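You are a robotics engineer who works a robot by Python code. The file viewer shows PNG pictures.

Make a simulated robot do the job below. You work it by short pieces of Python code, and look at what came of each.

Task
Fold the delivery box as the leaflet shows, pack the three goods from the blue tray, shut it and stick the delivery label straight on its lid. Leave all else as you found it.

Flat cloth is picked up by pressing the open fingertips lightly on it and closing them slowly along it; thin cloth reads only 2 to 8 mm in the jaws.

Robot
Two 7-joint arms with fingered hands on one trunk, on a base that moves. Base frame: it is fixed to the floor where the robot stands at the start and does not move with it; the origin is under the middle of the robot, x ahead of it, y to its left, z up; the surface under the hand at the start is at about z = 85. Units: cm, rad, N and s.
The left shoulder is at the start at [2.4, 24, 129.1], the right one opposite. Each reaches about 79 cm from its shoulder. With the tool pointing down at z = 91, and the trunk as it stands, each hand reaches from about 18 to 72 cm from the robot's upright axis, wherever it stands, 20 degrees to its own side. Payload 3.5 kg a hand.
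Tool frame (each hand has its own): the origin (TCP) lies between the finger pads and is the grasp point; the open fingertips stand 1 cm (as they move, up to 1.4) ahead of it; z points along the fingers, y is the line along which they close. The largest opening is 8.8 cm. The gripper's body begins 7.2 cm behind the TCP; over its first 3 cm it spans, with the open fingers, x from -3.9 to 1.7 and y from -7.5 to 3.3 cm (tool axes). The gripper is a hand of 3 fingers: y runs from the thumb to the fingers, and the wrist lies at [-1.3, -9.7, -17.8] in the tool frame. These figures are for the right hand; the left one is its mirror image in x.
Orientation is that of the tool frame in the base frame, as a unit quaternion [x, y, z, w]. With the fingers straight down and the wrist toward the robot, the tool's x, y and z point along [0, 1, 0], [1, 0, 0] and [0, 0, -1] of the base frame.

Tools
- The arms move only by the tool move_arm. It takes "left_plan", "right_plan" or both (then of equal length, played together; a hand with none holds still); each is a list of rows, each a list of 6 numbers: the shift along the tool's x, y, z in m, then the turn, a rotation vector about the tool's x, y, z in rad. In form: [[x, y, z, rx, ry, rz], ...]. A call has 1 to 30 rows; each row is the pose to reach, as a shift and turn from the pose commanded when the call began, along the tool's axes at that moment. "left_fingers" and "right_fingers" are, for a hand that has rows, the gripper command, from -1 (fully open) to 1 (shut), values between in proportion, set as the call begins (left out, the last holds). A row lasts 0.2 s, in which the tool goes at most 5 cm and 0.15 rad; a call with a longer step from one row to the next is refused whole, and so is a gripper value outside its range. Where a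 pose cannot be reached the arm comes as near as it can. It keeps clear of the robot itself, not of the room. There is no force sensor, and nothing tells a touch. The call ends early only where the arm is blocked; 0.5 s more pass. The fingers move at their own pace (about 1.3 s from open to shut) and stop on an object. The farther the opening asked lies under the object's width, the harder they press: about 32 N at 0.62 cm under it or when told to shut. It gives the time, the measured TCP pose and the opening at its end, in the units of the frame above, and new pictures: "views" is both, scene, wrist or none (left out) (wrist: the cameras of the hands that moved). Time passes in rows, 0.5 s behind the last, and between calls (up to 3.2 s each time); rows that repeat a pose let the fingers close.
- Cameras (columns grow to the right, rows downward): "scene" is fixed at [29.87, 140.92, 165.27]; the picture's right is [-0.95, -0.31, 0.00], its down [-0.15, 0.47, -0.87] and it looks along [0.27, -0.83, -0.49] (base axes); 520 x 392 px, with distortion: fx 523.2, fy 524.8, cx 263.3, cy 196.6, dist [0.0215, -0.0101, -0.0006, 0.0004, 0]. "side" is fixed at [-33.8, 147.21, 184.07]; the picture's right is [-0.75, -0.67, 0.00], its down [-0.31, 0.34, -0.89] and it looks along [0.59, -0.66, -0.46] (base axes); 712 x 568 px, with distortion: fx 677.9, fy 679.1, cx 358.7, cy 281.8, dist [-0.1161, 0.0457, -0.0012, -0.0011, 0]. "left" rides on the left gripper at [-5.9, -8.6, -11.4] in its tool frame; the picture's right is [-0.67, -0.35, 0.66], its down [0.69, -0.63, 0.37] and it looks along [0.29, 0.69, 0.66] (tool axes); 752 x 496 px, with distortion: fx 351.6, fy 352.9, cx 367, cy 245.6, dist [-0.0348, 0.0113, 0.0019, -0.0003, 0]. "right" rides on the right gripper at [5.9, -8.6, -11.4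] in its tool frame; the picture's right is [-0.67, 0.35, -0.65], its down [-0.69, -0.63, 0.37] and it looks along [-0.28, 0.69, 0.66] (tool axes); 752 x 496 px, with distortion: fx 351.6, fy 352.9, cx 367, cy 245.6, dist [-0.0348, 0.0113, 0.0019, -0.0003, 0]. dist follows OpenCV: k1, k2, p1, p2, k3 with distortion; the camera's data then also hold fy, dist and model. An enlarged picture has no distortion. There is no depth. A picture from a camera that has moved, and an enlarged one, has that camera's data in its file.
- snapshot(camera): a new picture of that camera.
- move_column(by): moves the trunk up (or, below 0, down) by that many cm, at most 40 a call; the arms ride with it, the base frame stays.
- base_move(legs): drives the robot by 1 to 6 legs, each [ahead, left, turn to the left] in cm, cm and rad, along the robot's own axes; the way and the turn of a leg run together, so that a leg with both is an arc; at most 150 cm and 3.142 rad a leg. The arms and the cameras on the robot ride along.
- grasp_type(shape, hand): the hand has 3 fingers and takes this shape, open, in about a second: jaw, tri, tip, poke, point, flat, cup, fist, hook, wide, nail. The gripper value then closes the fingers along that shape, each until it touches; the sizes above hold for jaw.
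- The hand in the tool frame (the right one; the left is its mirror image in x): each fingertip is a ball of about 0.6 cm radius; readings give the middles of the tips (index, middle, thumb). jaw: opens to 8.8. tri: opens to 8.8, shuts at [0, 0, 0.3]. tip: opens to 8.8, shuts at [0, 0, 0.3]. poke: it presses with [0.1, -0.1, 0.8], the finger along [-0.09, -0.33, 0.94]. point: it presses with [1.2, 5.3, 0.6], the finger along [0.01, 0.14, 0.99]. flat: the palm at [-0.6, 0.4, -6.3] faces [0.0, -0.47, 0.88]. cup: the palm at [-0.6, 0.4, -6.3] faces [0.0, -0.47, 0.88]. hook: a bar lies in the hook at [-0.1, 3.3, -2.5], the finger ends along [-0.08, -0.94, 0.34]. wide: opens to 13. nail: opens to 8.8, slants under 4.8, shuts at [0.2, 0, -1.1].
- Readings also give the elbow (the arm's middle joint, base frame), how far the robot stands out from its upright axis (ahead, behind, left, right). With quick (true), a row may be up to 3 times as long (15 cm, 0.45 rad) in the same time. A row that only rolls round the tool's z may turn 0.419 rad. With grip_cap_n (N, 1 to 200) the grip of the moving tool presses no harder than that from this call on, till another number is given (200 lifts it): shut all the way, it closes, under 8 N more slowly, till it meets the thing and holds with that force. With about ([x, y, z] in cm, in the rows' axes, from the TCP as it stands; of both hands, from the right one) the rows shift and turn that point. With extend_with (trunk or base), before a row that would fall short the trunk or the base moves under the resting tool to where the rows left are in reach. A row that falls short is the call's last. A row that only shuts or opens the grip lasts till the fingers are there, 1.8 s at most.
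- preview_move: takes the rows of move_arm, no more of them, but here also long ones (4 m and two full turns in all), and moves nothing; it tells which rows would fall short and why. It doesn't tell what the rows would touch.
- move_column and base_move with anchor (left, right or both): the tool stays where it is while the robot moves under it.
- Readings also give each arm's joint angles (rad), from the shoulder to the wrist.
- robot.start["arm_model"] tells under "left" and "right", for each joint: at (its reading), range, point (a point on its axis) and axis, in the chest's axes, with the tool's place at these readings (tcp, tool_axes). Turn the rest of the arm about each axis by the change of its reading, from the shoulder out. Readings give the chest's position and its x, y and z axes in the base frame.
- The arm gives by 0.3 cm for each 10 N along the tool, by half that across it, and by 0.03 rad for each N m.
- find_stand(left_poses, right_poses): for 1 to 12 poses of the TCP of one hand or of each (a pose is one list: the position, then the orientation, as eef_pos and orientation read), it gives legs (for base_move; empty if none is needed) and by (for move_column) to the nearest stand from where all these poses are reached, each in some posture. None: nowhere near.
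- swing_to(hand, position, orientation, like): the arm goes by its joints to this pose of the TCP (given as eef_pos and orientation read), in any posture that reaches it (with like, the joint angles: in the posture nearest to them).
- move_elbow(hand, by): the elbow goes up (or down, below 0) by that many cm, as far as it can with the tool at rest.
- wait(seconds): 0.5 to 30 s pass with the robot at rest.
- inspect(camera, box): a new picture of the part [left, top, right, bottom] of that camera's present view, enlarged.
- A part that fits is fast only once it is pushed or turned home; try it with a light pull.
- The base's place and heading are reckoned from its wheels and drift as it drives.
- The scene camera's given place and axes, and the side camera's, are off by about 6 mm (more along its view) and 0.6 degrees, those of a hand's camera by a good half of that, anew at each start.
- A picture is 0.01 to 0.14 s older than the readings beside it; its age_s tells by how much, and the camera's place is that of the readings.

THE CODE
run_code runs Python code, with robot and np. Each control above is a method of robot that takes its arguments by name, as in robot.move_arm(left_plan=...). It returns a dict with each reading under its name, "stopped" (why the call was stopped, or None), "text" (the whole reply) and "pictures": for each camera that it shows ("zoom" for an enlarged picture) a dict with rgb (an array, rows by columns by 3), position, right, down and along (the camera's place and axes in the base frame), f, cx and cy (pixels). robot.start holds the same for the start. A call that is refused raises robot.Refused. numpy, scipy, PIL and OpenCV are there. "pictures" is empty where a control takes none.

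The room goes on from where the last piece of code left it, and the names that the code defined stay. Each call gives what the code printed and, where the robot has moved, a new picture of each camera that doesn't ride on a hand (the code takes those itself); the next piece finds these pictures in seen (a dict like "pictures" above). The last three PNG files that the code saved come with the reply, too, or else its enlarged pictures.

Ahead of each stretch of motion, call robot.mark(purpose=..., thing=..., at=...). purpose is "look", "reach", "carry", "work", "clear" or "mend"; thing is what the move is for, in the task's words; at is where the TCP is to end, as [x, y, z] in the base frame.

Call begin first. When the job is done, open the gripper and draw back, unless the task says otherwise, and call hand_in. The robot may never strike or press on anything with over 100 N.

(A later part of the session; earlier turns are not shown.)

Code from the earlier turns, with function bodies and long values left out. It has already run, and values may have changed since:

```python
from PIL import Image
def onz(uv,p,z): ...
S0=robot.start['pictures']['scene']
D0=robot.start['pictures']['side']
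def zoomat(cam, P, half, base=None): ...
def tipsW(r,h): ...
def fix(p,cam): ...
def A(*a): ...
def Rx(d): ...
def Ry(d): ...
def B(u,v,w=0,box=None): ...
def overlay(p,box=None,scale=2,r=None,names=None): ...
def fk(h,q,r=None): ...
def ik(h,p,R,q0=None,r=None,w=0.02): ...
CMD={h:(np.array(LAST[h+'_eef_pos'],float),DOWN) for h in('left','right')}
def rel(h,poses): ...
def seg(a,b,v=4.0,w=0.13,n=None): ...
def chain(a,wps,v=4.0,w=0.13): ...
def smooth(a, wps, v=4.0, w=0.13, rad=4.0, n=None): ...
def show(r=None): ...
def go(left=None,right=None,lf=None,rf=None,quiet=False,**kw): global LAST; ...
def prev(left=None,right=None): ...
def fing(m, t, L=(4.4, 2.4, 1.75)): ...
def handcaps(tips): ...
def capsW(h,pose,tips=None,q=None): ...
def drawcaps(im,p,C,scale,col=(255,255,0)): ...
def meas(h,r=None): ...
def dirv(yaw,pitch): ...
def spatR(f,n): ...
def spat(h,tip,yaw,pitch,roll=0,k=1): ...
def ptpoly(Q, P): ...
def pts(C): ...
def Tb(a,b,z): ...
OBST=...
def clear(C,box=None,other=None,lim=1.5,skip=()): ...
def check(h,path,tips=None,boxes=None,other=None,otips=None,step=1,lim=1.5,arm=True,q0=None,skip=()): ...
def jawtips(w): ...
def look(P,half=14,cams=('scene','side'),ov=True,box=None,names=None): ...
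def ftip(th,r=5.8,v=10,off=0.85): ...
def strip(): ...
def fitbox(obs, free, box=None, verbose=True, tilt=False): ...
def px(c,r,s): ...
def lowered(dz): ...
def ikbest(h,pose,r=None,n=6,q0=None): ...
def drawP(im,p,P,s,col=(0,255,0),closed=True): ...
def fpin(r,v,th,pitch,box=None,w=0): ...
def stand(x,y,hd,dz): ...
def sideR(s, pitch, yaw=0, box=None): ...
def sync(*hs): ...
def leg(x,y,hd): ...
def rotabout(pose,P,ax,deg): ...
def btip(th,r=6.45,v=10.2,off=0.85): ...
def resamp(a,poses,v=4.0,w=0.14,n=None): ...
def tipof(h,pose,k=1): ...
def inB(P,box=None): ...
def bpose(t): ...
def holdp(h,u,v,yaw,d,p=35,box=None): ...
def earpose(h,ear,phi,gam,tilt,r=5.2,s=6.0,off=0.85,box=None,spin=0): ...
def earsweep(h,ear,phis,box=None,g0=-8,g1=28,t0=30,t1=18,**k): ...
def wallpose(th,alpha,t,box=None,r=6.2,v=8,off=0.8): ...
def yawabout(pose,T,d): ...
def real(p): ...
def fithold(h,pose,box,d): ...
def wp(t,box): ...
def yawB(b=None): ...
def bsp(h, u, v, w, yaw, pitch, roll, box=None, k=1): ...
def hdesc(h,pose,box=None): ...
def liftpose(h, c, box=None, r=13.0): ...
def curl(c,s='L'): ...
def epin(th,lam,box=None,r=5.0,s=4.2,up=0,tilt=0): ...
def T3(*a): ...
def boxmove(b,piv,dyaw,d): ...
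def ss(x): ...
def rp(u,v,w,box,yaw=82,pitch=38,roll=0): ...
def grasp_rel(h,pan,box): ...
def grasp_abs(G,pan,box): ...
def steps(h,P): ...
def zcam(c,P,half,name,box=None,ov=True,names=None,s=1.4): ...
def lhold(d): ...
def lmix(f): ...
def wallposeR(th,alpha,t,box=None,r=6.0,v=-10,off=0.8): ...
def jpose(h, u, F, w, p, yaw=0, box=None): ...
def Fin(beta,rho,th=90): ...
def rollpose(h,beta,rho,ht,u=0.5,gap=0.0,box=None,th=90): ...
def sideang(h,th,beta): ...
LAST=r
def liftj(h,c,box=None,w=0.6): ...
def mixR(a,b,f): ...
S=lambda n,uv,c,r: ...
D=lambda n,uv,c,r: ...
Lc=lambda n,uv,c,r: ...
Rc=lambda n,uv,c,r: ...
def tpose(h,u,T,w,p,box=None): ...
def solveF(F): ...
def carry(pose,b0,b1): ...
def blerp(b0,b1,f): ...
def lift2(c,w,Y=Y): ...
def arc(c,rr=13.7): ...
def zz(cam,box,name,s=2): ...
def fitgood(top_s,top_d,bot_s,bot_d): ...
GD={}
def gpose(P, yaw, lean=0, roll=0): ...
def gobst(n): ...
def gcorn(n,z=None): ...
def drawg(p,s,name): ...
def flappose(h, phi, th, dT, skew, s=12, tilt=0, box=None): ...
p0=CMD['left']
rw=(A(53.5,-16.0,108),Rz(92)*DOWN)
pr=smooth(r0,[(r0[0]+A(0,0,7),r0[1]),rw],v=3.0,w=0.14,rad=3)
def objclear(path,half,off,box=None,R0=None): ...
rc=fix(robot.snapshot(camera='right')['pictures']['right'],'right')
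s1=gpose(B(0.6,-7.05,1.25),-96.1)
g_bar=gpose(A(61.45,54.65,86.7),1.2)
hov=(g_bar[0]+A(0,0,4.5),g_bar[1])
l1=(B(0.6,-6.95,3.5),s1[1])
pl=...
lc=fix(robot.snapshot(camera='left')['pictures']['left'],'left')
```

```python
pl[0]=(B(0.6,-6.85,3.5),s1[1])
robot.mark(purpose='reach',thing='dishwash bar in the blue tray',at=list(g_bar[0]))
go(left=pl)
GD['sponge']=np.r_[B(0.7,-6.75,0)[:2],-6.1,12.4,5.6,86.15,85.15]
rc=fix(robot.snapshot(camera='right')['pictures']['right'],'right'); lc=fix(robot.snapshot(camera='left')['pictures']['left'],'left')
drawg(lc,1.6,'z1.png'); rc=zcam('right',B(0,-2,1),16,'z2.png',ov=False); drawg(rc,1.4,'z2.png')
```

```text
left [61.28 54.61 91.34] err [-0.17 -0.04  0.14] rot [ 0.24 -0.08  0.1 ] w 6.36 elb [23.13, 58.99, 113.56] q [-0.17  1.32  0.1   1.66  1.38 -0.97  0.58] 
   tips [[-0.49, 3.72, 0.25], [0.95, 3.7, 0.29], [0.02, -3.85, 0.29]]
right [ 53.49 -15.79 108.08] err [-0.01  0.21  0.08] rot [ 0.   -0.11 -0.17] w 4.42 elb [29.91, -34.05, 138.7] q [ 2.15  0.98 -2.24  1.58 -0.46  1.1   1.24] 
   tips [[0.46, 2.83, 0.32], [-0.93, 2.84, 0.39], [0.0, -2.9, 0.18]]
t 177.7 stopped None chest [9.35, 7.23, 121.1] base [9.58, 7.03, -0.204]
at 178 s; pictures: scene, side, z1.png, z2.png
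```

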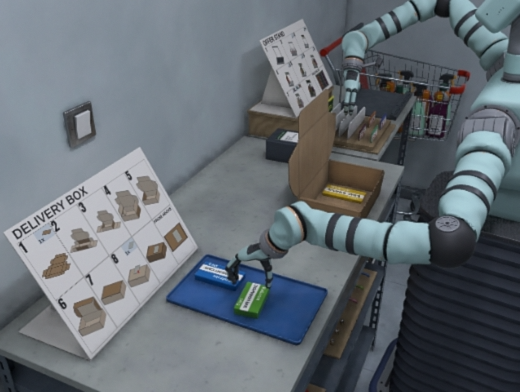

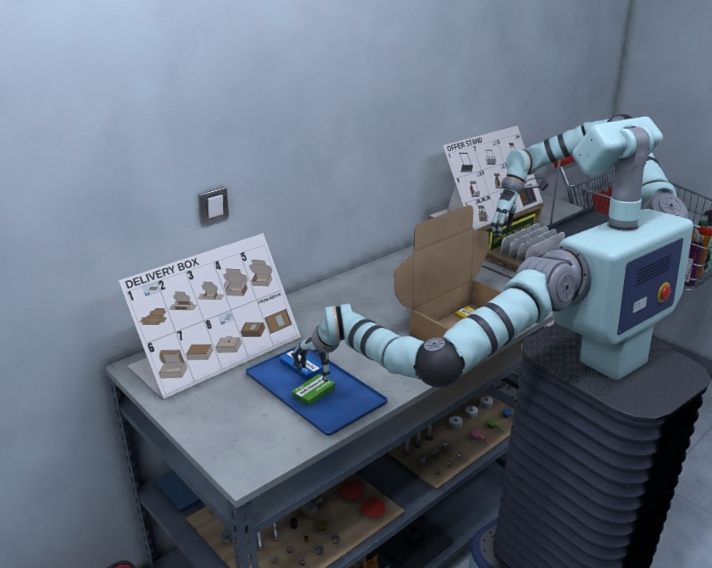

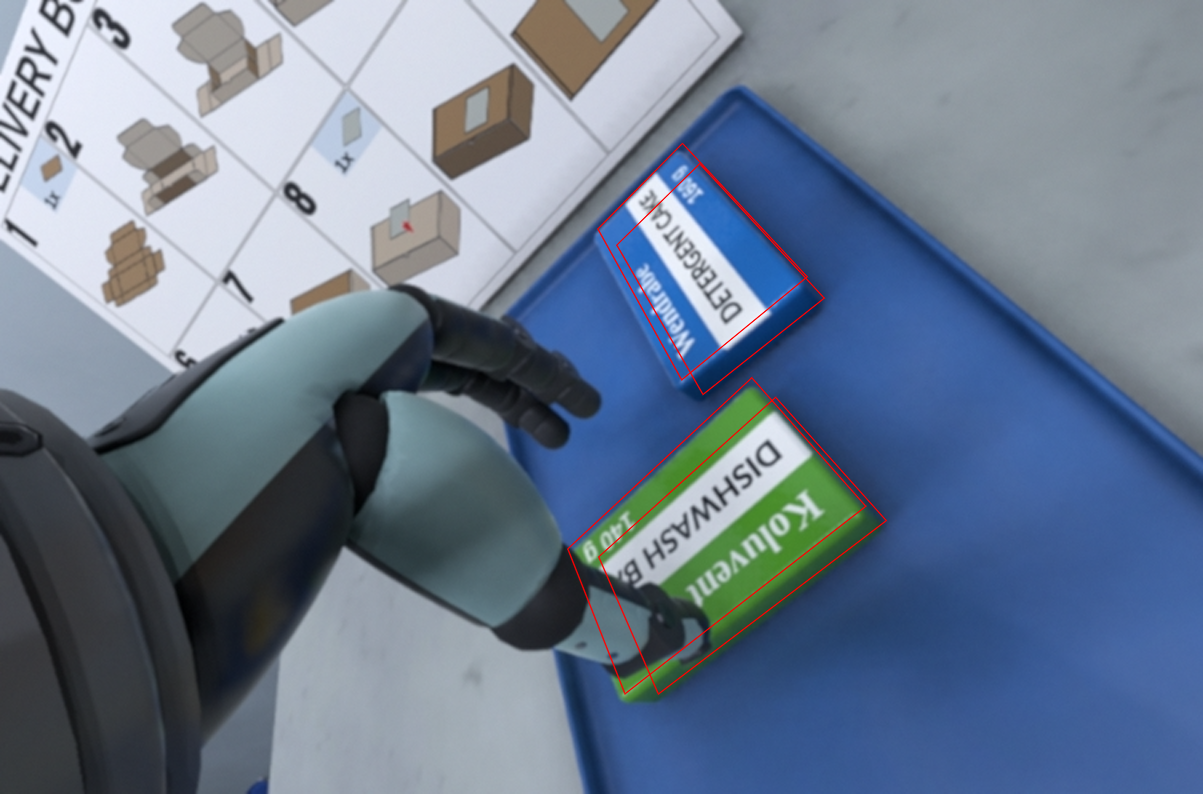

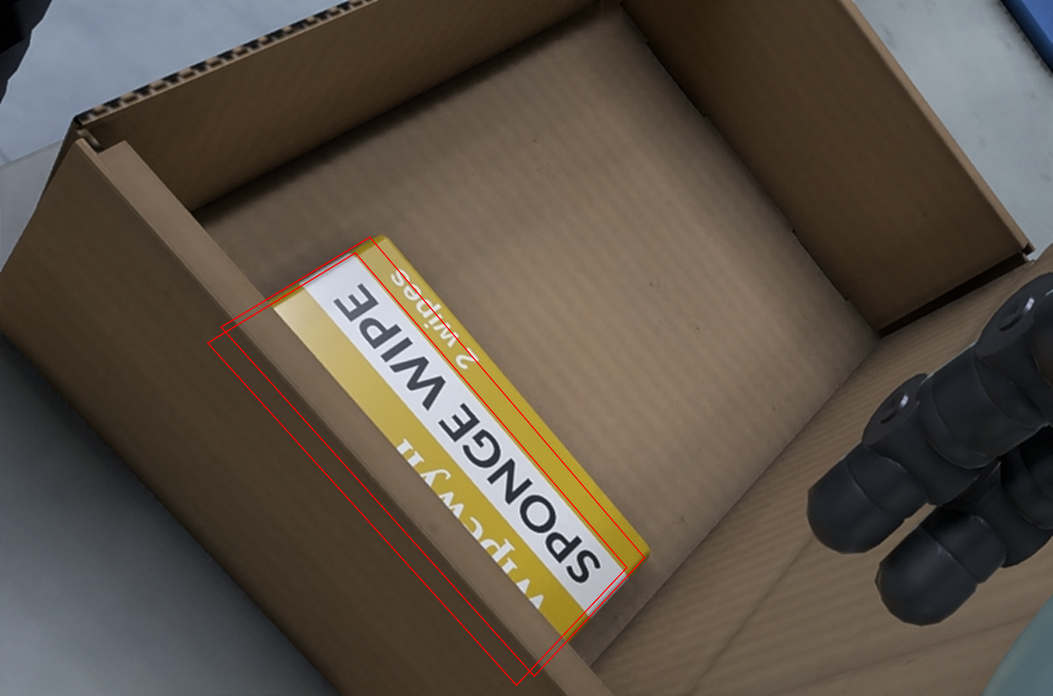

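```python
sc=fix(zoomat('scene',B(0,-4,3),10,fix(S0,'scene')),'scene'); drawg(sc,2,'z1.png')
Image.fromarray(overlay(rc,None,1.4,LAST,None)).save('z2.png')
print(inB(onz(px(385,237,1.4),rc,86.15)) if True else 0, inB(onz(px(650,551,1.4),rc,86.15)))
```

```text
[-5.26 -3.52  1.1 ] [ 6.9  -3.62  1.1 ]
at 178 s; pictures: z1.png, z2.png
```

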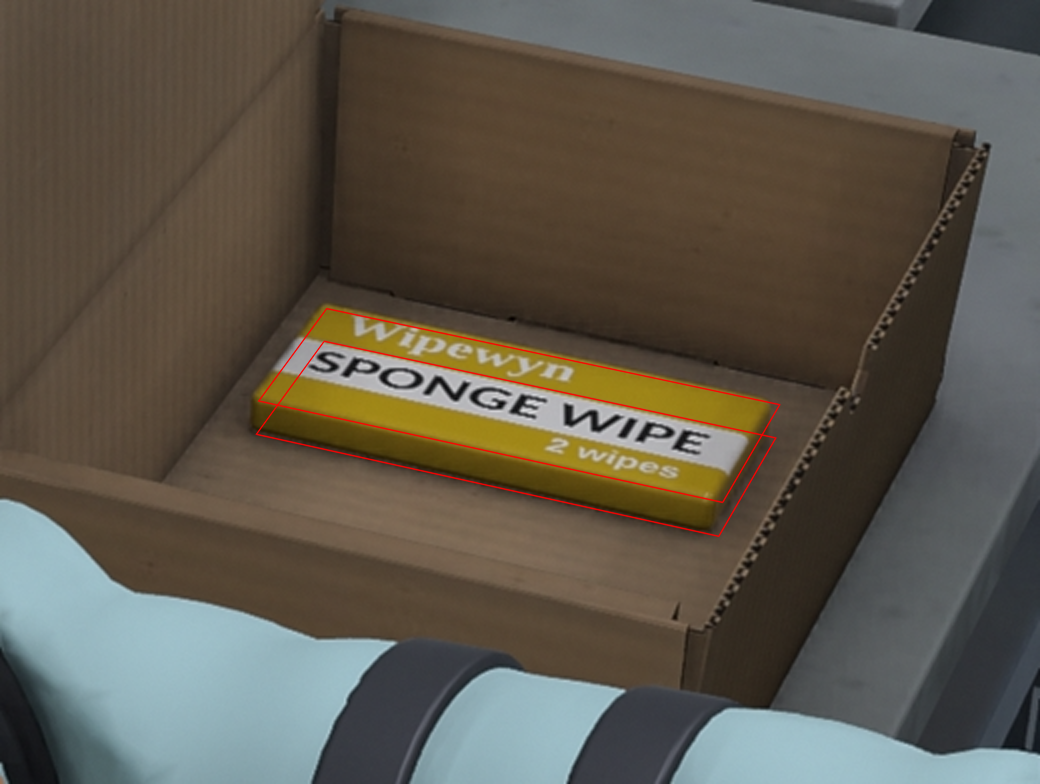

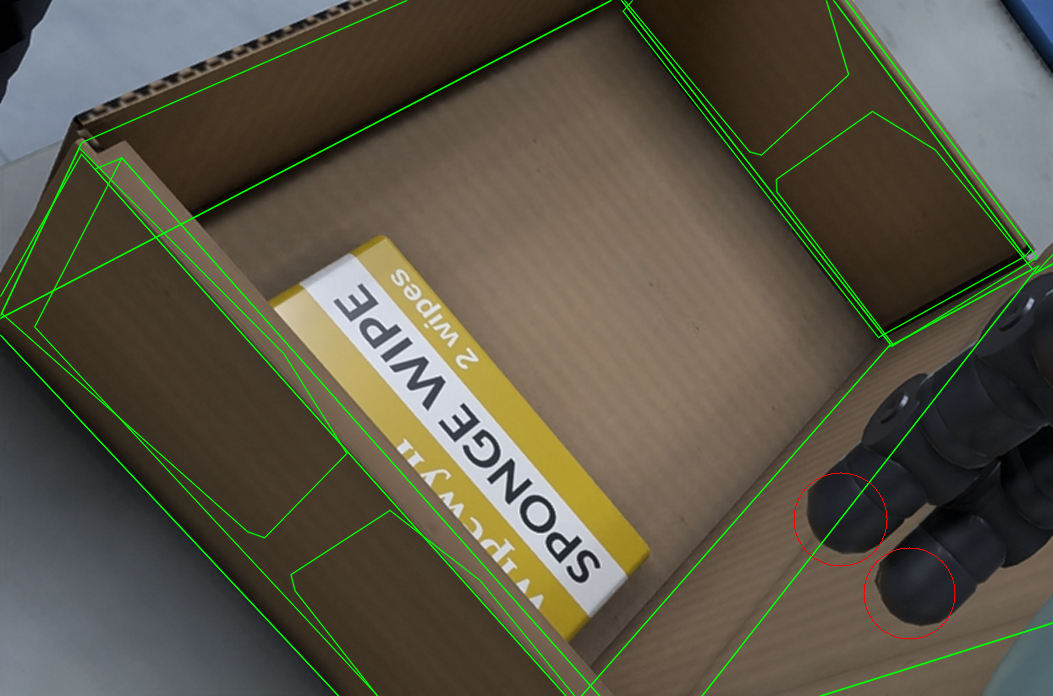

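```python
OBST['sponge']=gobst('sponge')
g_bar=gpose(A(61.45,54.8,86.65),1.2)
robot.mark(purpose='reach',thing='dishwash bar in the blue tray',at=list(g_bar[0]))
go(left=[(g_bar[0]+A(0,0,3.2),g_bar[1]),(g_bar[0]+A(0,0,1.0),g_bar[1]),g_bar],lf=1-2*7.0/8.8,quiet=True)
print(LAST['left_eef_pos'],LAST['left_width'])
go(left=[g_bar],lf=1,grip_cap_n=20)
lc=fix(robot.snapshot(camera='left')['pictures']['left'],'left'); drawg(lc,1.4,'z1.png')
OBST.pop('bar')
p0=CMD['left']; l1=(p0[0]+A(-0.2,0,2.5),p0[1])
pl=[l1]+smooth(l1,[(p0[0]+A(-0.5,0,5),p0[1]),gpose(A(56,42,97.5),-30),gpose(B(0.3,7,12.3),-96.1),gpose(B(0.6,1.4,11.5),-96.1),gpose(B(0.7,1.1,4.2),-96.1)],v=4.6,w=0.14,rad=3.0)
print(len(pl),steps('left',pl)); objclear(pl,(4.7,2.8,0.9),(0,-0.23,0.4)); check('left',pl,jawtips(5.5),step=2,other=[rw],otips=jawtips(4.4))
```

```text
[61.52, 54.76, 86.83] 7.05
left [61.49 54.76 86.85] err [ 0.04 -0.04  0.2 ] rot [0.08 0.08 0.1 ] w 5.24 elb [23.54, 57.65, 110.38] q [-0.11  1.22  0.03  1.58  1.3  -0.92  0.51] 
   tips [[-0.53, 2.67, 0.31], [0.95, 2.76, 0.29], [0.07, -3.7, 0.28]]
right [ 53.47 -15.81 108.09] err [-0.03  0.19  0.09] rot [ 0.   -0.23 -0.28] w 4.42 elb [29.86, -33.97, 138.49] q [ 2.15  0.98 -2.24  1.58 -0.46  1.1   1.24] 
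   tips [[0.46, 2.83, 0.32], [-0.93, 2.84, 0.39], [0.0, -2.9, 0.18]]
t 180.2 stopped None chest [9.47, 7.35, 120.81] base [9.58, 7.03, -0.204]
17 (np.float64(4.496520679909293), np.float64(0.13983789522039441))
0 [61.2 54.8 89.2] 
2 [59.2 50.4 93.7] 
4 [56.8 44.  96.6] 
6 [55.4 37.5 97.5] 
8 [54.4 30.4 97.4] 
10 [53.4 23.2 97.4] 
12 [52.4 16.5 97.4] 
14 [51.6  8.7 96.7] 
16 [51.6  6.5 89.2] 
q [ 0.68  0.67 -0.69  1.86  1.67 -1.47 -0.12]
at 180 s; pictures: scene, side, z1.png
```

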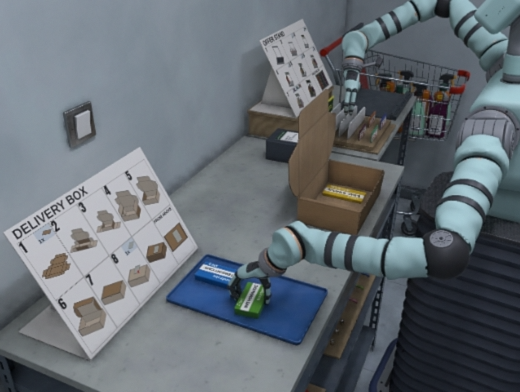

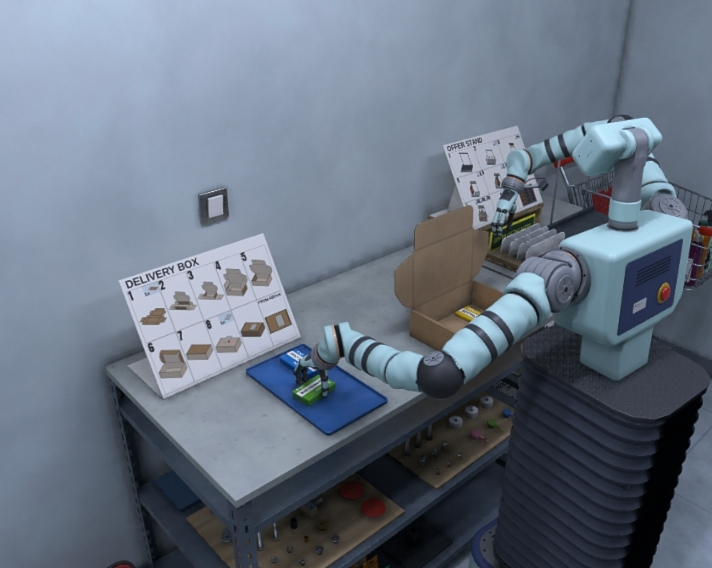

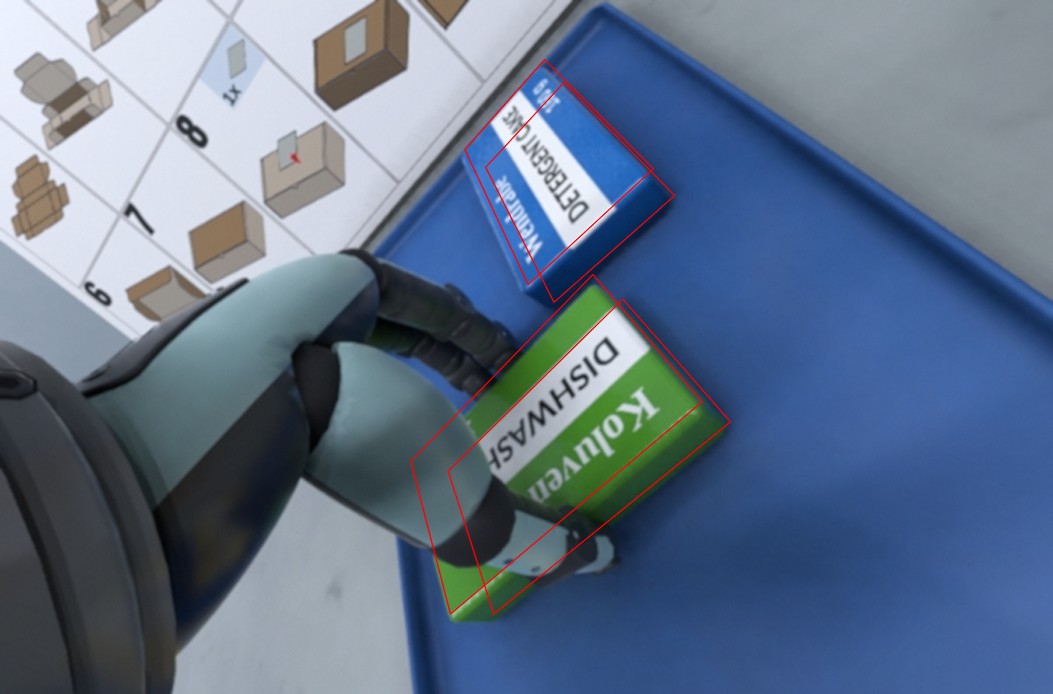

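```python
pl=[l1]+smooth(l1,[(p0[0]+A(-0.5,0,5),p0[1]),gpose(A(56,42,97.5),-30),gpose(B(0.3,7,12.3),-96.1),gpose(B(0.6,0.4,11.5),-96.1),gpose(B(0.8,0.0,4.0),-96.1)],v=4.6,w=0.14,rad=3.0)
b1=gpose(B(0.8,-0.15,1.5),-96.1)
robot.mark(purpose='carry',thing='dishwash bar into the delivery box',at=list(b1[0]))
go(left=pl)
rc=zcam('right',B(0,-2,1),16,'z2.png',ov=False); lc=fix(robot.snapshot(camera='left')['pictures']['left'],'left'); drawg(lc,1.4,'z1.png')
```

```text
left [51.79  5.4  89.21] err [ 0.19 -0.01  0.16] rot [ 0.11 -0.01  0.03] w 4.91 elb [41.26, 40.46, 103.5] q [ 0.74  0.7  -0.77  1.85  1.67 -1.4  -0.11] 
   tips [[-0.43, 2.68, 0.3], [0.96, 2.62, 0.31], [-0.11, -3.62, 0.31]]
right [ 53.3  -15.96 108.11] err [-0.2   0.04  0.11] rot [ 0.   -0.23 -0.28] w 4.42 elb [29.91, -33.67, 138.58] q [ 2.15  0.98 -2.24  1.59 -0.46  1.1   1.24] 
   tips [[0.46, 2.83, 0.32], [-0.93, 2.84, 0.39], [0.0, -2.9, 0.18]]
t 184.3 stopped None chest [9.55, 7.14, 121.0] base [9.58, 7.03, -0.204]
at 184 s; pictures: scene, side, z2.png, z1.png
```

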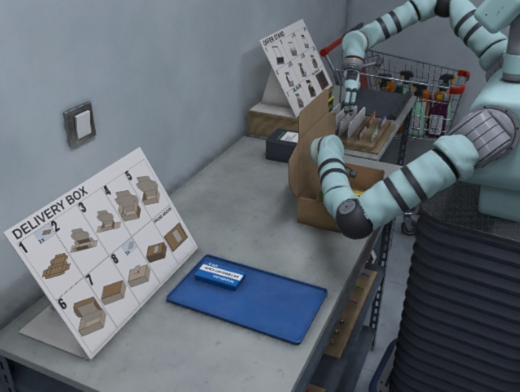

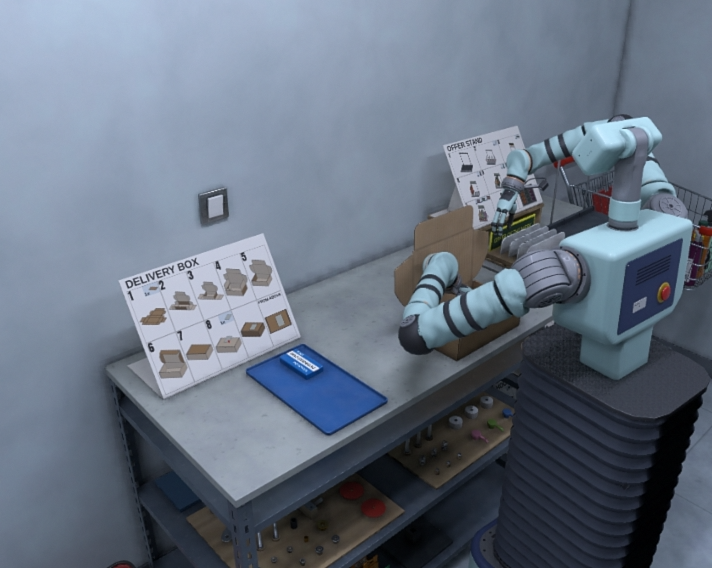

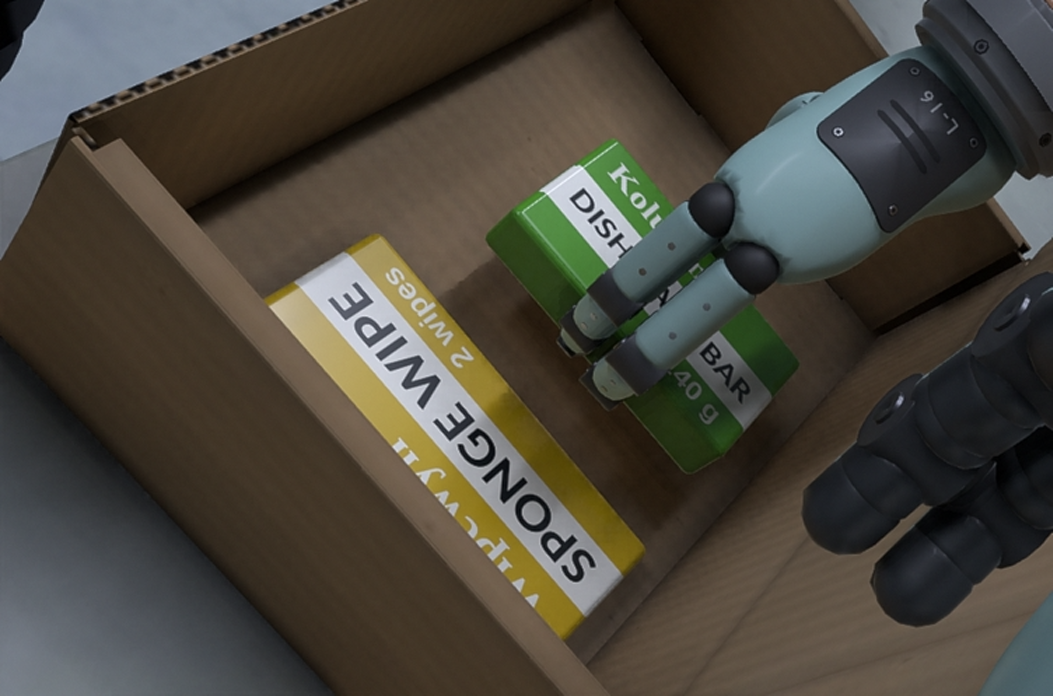

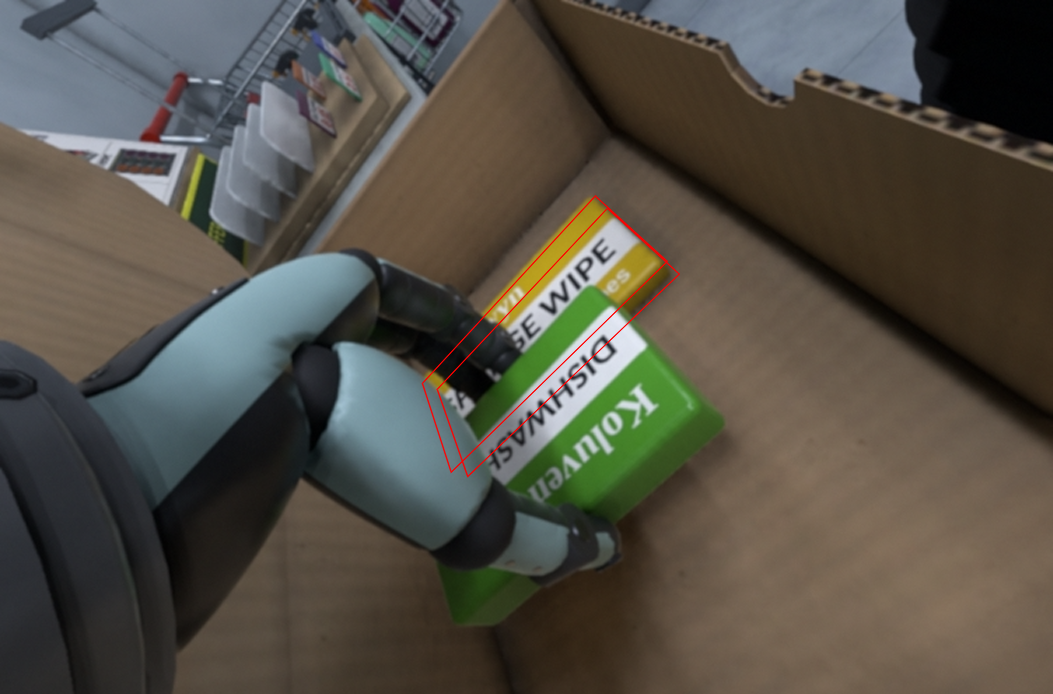

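```python
robot.mark(purpose='carry',thing='dishwash bar into the delivery box',at=list(b1[0]))
go(left=[(B(0.8,-0.15,2.1),b1[1]),(B(0.8,-0.15,1.45),b1[1])],quiet=True); print(inB(LAST['left_eef_pos']))
b2=(B(0.8,0.3,1.5),b1[1]); l1=(B(0.8,0.35,4.0),b1[1])
robot.mark(purpose='clear',thing='dishwash bar',at=list(l1[0]))
go(left=[(B(0.8,0.1,1.5),b1[1]),b2,b2],lf=1-2*6.2/8.8,quiet=True); print(inB(LAST['left_eef_pos']),LAST['left_width'],LAST['left_fingertips'])
GD['bar']=np.r_[B(0.9,0.35,0)[:2],-6.1,9.3,5.4,86.95,85.15]; OBST['bar']=gobst('bar')
lc=fix(robot.snapshot(camera='left')['pictures']['left'],'left'); drawg(lc,1.4,'z1.png')
g_ck=gpose(A(70.9,48.75,86.5),-95.2,20); hov=(g_ck[0]+A(-1.2,0,4.5),g_ck[1])
pl=[l1]+smooth(l1,[gpose(B(0.5,1,11.5),-96.1),gpose(B(1,24,11.5),-96,8),gpose(A(67.5,46,94),-95.2,20),hov],v=4.7,w=0.14,rad=3.0)
print(len(pl),steps('left',pl)); check('left',pl,jawtips(6.2),step=2); r=prev(left=pl+[g_ck])
```

```text
[ 0.92 -0.14  1.61]
[0.88 0.42 1.56] 6.34 [[-0.47, 3.64, 0.48], [0.97, 3.71, 0.31], [-0.03, -3.8, 0.3]]
14 (np.float64(4.636639469525965), np.float64(0.04538437115532659))
0 [51.6  5.8 89. ] bar:1.3(middle3)
2 [51.6  7.9 96.2] 
4 [52.7 16.1 96.5] 
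6 [53.8 24.7 96.5] 
8 [56.8 32.4 96.1] 
10 [62.2 39.2 95. ] 
12 [67.4 45.9 93.6] 
13 [69.7 48.8 91. ] 
q [ 0.62  1.04 -0.11  0.79  2.24 -1.8  -1.47]
every row is in reach
left fingertips at the last pose, as now bent (base frame): [[70.2, 45.2, 86.0], [71.5, 45.0, 86.6], [71.3, 52.6, 86.3]]
at 187 s; pictures: scene, side, z1.png
```

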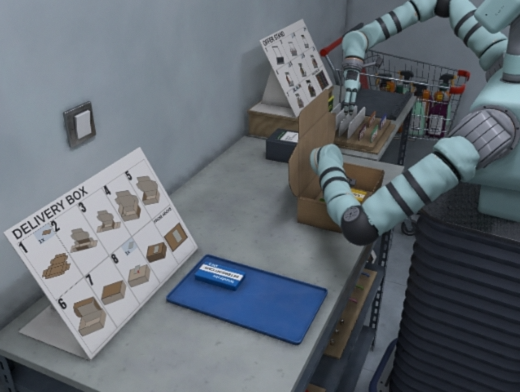

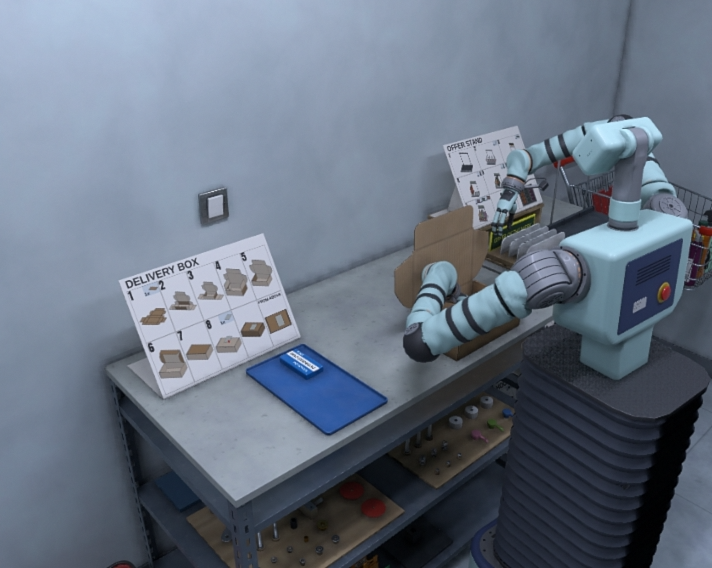

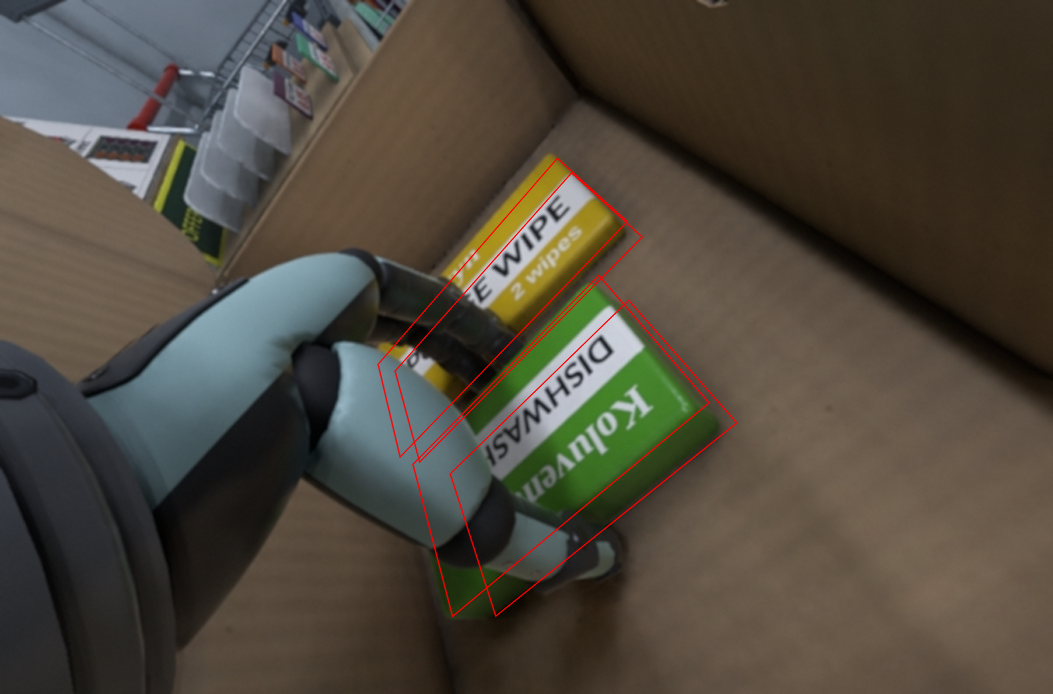

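```python
pl[0]=(B(0.8,0.5,4.0),b1[1])
robot.mark(purpose='reach',thing='detergent cake in the blue tray',at=list(g_ck[0]))
go(left=pl)
lc=fix(robot.snapshot(camera='left')['pictures']['left'],'left'); drawg(lc,1.4,'z1.png')
rc=zcam('right',B(0,0,1),16,'z2.png',ov=False); drawg(rc,1.4,'z2.png')
sc=fix(zoomat('scene',B(0,-2,3),10,fix(S0,'scene')),'scene'); drawg(sc,2,'z3.png')
```

```text
left [69.68 49.18 91.26] err [-0.02  0.43  0.26] rot [ 0.11  0.16 -0.02] w 6.35 elb [37.9, 50.59, 110.42] q [ 0.62  1.07 -0.16  0.8   2.29 -1.79 -1.47] 
   tips [[-0.47, 3.64, 0.48], [0.97, 3.71, 0.31], [-0.03, -3.8, 0.3]]
right [ 53.31 -15.79 108.12] err [-0.19  0.21  0.12] rot [ 0.   -0.23 -0.28] w 4.42 elb [30.05, -34.17, 138.24] q [ 2.16  0.99 -2.24  1.59 -0.46  1.1   1.25] 
   tips [[0.46, 2.83, 0.32], [-0.93, 2.84, 0.39], [0.0, -2.9, 0.18]]
t 190.3 stopped None chest [9.56, 7.15, 120.79] base [9.58, 7.03, -0.204]
at 190 s; pictures: scene, side, z1.png, z2.png, z3.png
```

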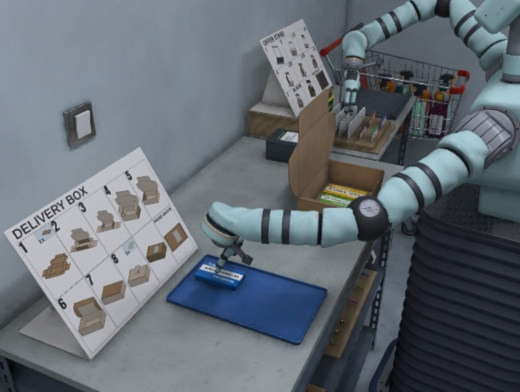

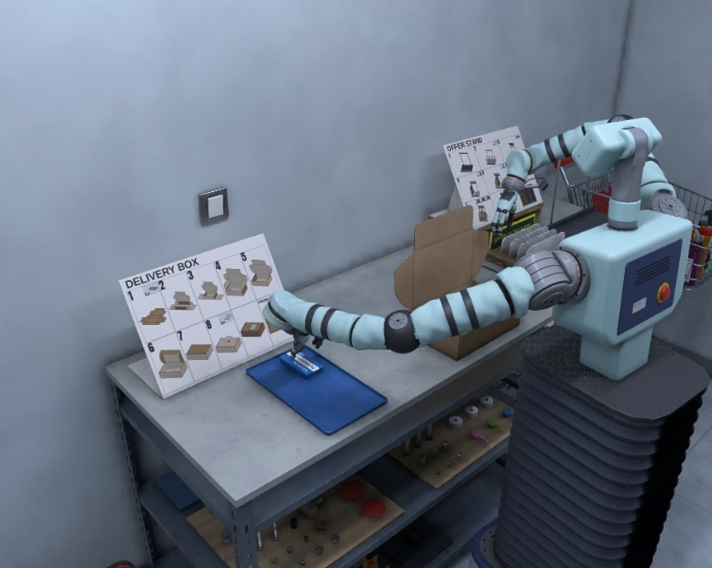

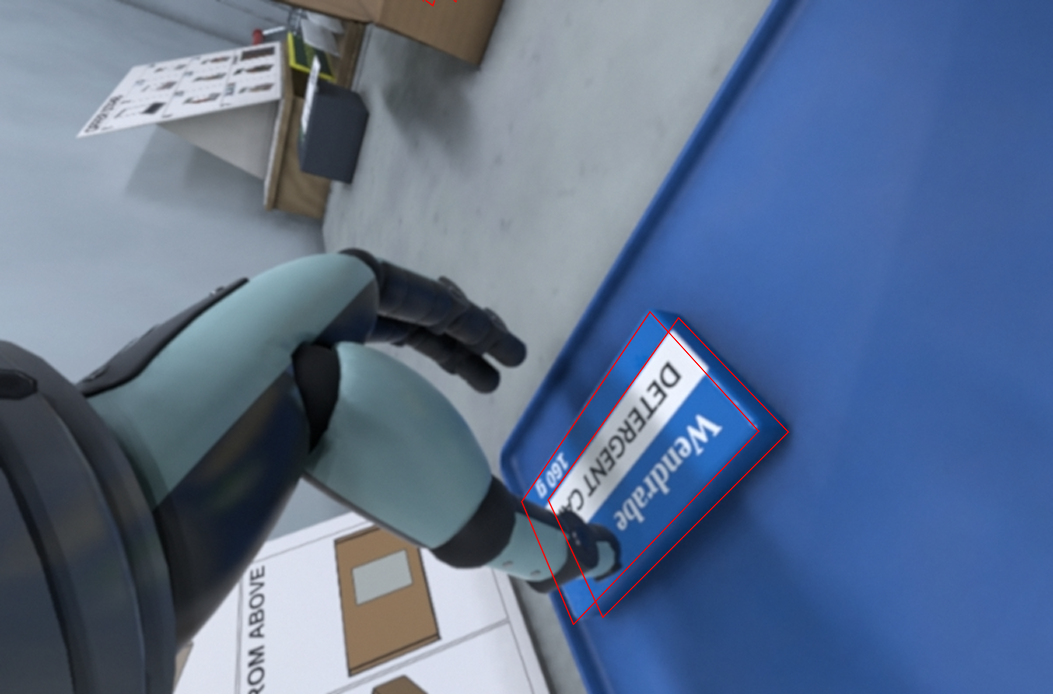

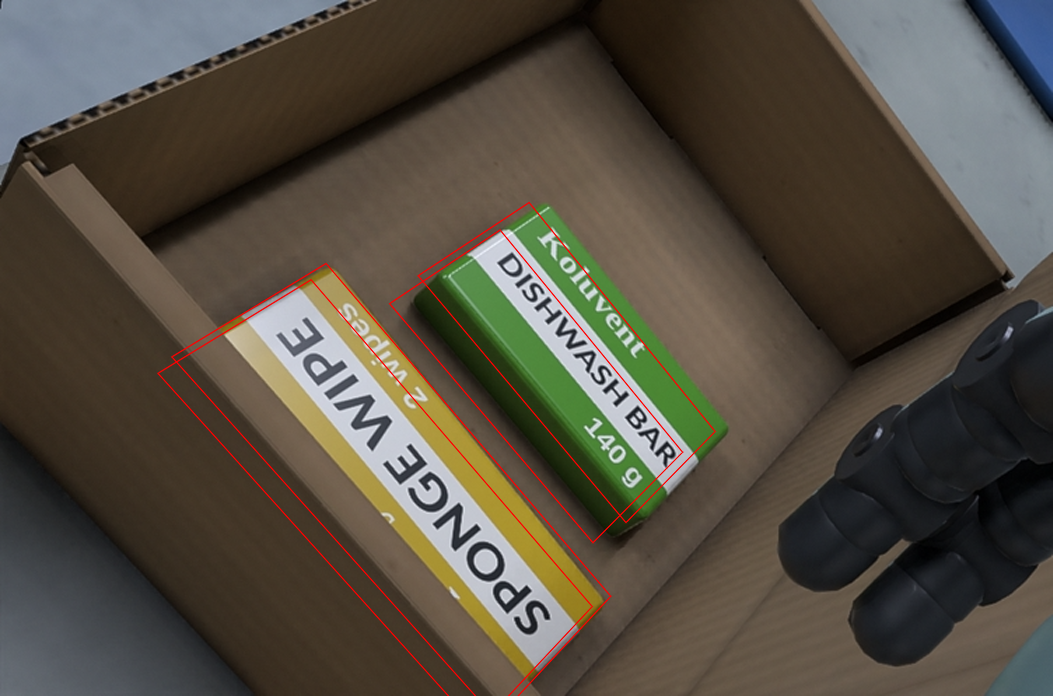

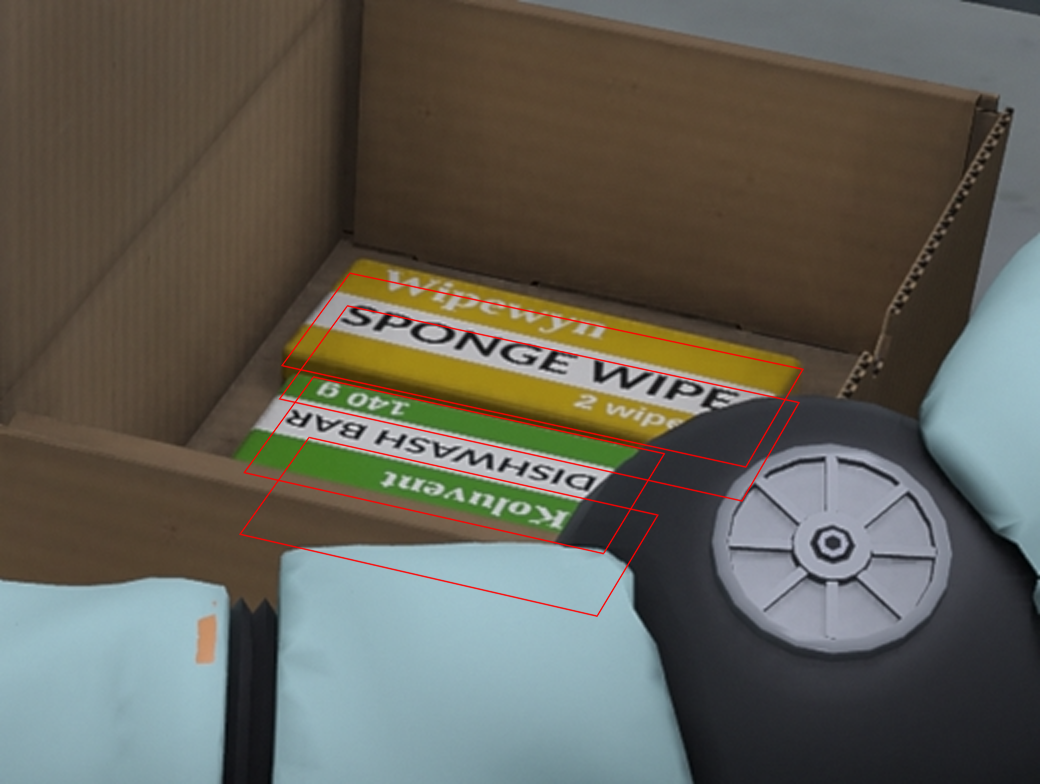

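```python
GD['sponge'][:2]=B(0.75,-7.2,0)[:2]; GD['bar'][:2]=B(1.1,0.55,0)[:2]
for n in('sponge','bar'): OBST[n]=gobst(n)
g_ck=gpose(A(70.9,48.4,86.35),-95.2,20)
robot.mark(purpose='reach',thing='detergent cake in the blue tray',at=list(g_ck[0]))
go(left=[(g_ck[0]+A(-0.7,0,3.0),g_ck[1]),(g_ck[0]+A(-0.2,0,1.0),g_ck[1]),g_ck],lf=1-2*7.0/8.8)
print(tipsW(LAST,'left'))
lc=fix(robot.snapshot(camera='left')['pictures']['left'],'left'); drawg(lc,1.4,'z1.png')
sd=fix(zoomat('side',A(71,49,87),7,fix(D0,'side')),'side'); drawg(sd,1.5,'z2.png')
```

```text
left [71.   48.6  86.47] err [0.1  0.2  0.12] rot [-0.15 -0.16  0.06] w 7.07 elb [41.17, 47.47, 109.63] q [ 0.75  0.95 -0.18  0.5   2.19 -1.76 -1.67] 
   tips [[-0.48, 4.15, 0.32], [0.93, 4.08, 0.32], [0.06, -4.29, 0.29]]
right [ 53.36 -15.78 108.09] err [-0.14  0.22  0.09] rot [ 0.   -0.11 -0.28] w 4.42 elb [30.05, -34.17, 138.24] q [ 2.15  0.99 -2.24  1.59 -0.46  1.1   1.24] 
   tips [[0.46, 2.83, 0.32], [-0.93, 2.84, 0.39], [0.0, -2.9, 0.18]]
t 192.0 stopped None chest [9.58, 7.14, 120.78] base [9.58, 7.03, -0.204]
[[70.29 44.5  86.01]
 [71.61 44.45 86.5 ]
 [71.54 52.86 86.21]]
at 192 s; pictures: scene, side, z1.png, z2.png
```

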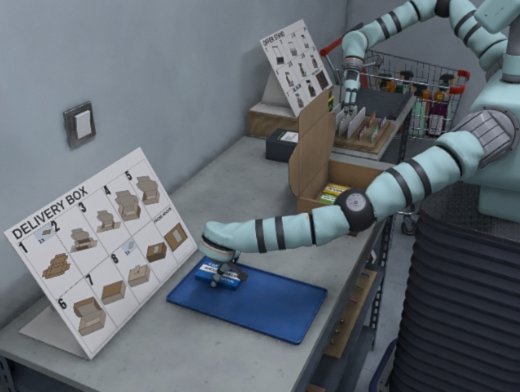

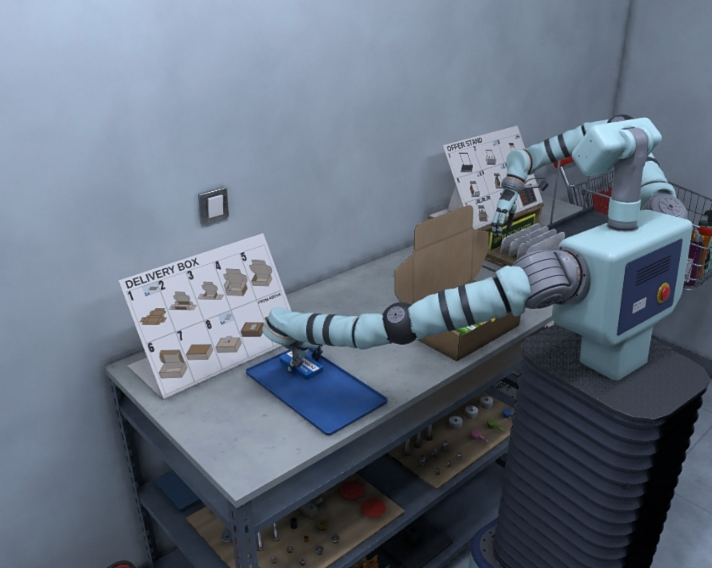

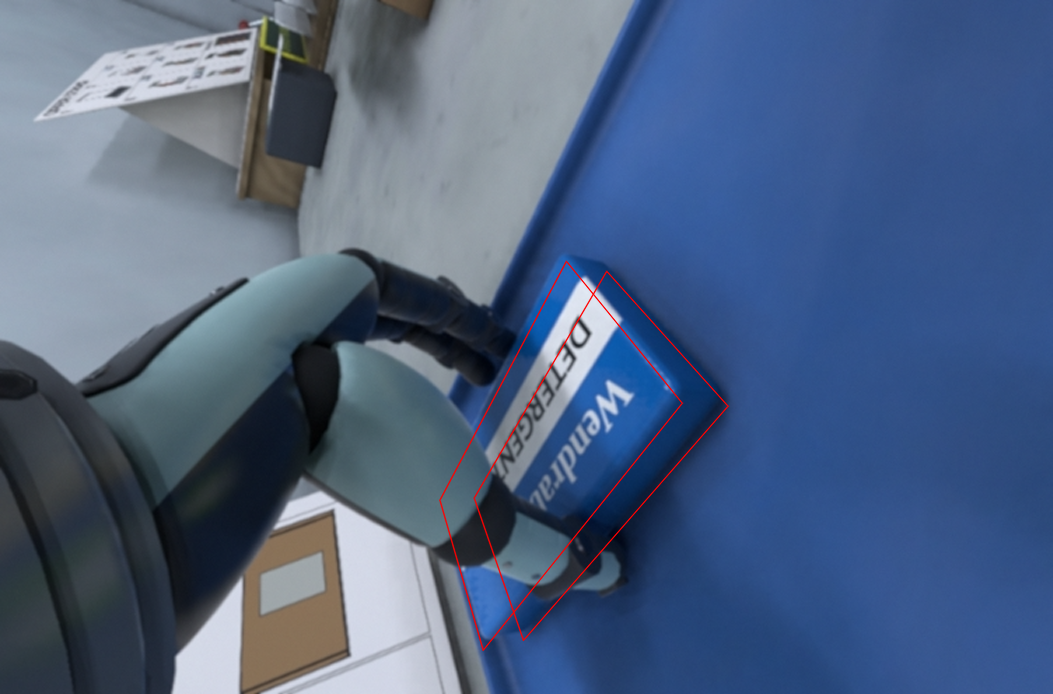

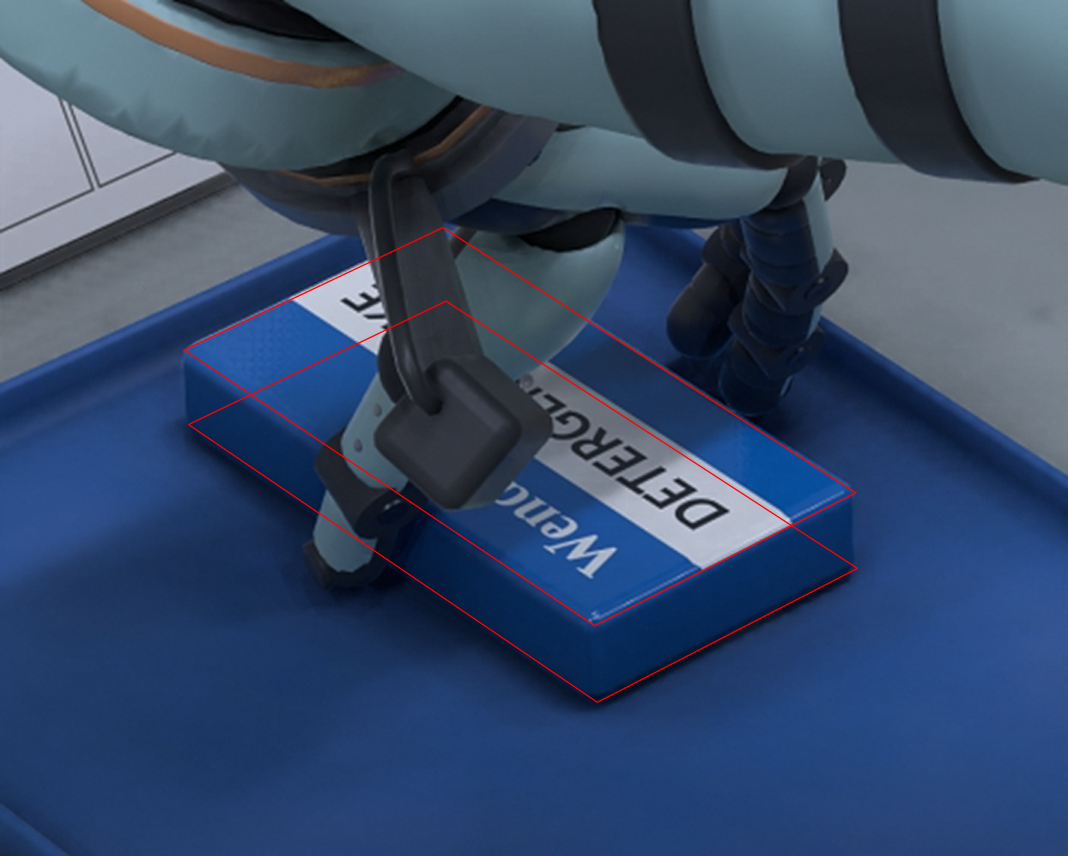

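```python
go(left=[g_ck],lf=1,grip_cap_n=25); print(tipsW(LAST,'left'))
OBST.pop('cake')
p0=CMD['left']; l1=(p0[0]+A(-0.3,0,2.5),p0[1])
c1=gpose(B(0.4,7.7,1.2),-96.1,20)
pl=[l1]+smooth(l1,[(p0[0]+A(-2,0,6),p0[1]),gpose(B(-0.3,29,12),-96.1,20),gpose(B(0.2,8.0,11.7),-96.1,20),gpose(B(0.4,7.7,4.0),-96.1,20)],v=4.4,w=0.14,rad=3.0)
R0=Ry(-20); off=p0[1].inv().apply(A(71.54,48.95,86.13)-np.array(LAST['left_eef_pos']))
print(len(pl),steps('left',pl),off); objclear(pl+[c1],(5.5,2.8,0.75),off,R0=R0); check('left',pl+[c1],jawtips(5.3),step=2)
lc=fix(robot.snapshot(camera='left')['pictures']['left'],'left'); drawg(lc,1.4,'z1.png')
```

```text
left [70.95 48.66 86.61] err [0.05 0.26 0.26] rot [-0.15 -0.16  0.06] w 5.77 elb [40.72, 47.35, 109.54] q [ 0.75  0.95 -0.18  0.51  2.2  -1.76 -1.67] 
   tips [[-0.47, 2.77, 0.39], [0.92, 2.82, 0.31], [0.02, -4.01, 0.31]]
right [ 53.35 -15.84 108.08] err [-0.15  0.16  0.08] rot [ 0.   -0.23 -0.28] w 4.42 elb [30.08, -34.16, 138.31] q [ 2.15  0.99 -2.24  1.59 -0.46  1.1   1.24] 
   tips [[0.46, 2.83, 0.32], [-0.93, 2.84, 0.39], [0.0, -2.9, 0.18]]
t 193.7 stopped None chest [9.49, 7.24, 120.8] base [9.58, 7.03, -0.204]
[[70.4  45.93 86.09]
 [71.66 45.76 86.64]
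 [71.43 52.64 86.32]]
14 (np.float64(4.368776084183488), np.float64(0.0032221463113741985)) [ 0.36 -0.34  0.64]
0 [70.6 48.4 88.8] tray:1.3(obj)
14 [52.  13.1 86.2] floor:-0.1(obj) table:0.1(obj)
0 [70.6 48.4 88.8] tray:1.4(index3)
2 [65.8 45.5 93.3] 
4 [59.9 40.1 95.1] 
6 [54.1 34.1 96.9] 
8 [52.9 26.3 96.9] 
10 [52.2 17.7 96.8] 
12 [51.9 13.3 93.2] topL:1.0(thumb2) inL:1.0(thumb2)
14 [52.  13.1 86.2] floor:0.0(index3) feL:1.1(thumb1) beL:1.2(thumb2) outL:1.4(thumb1) topL:0.9(thumb1) inL:0.8(thumb1) table:0.2(index3) bar:-0.5(index2)
q [ 0.32  0.74 -0.51  2.08  1.32 -1.3  -0.43]
at 194 s; pictures: scene, side, z1.png
```

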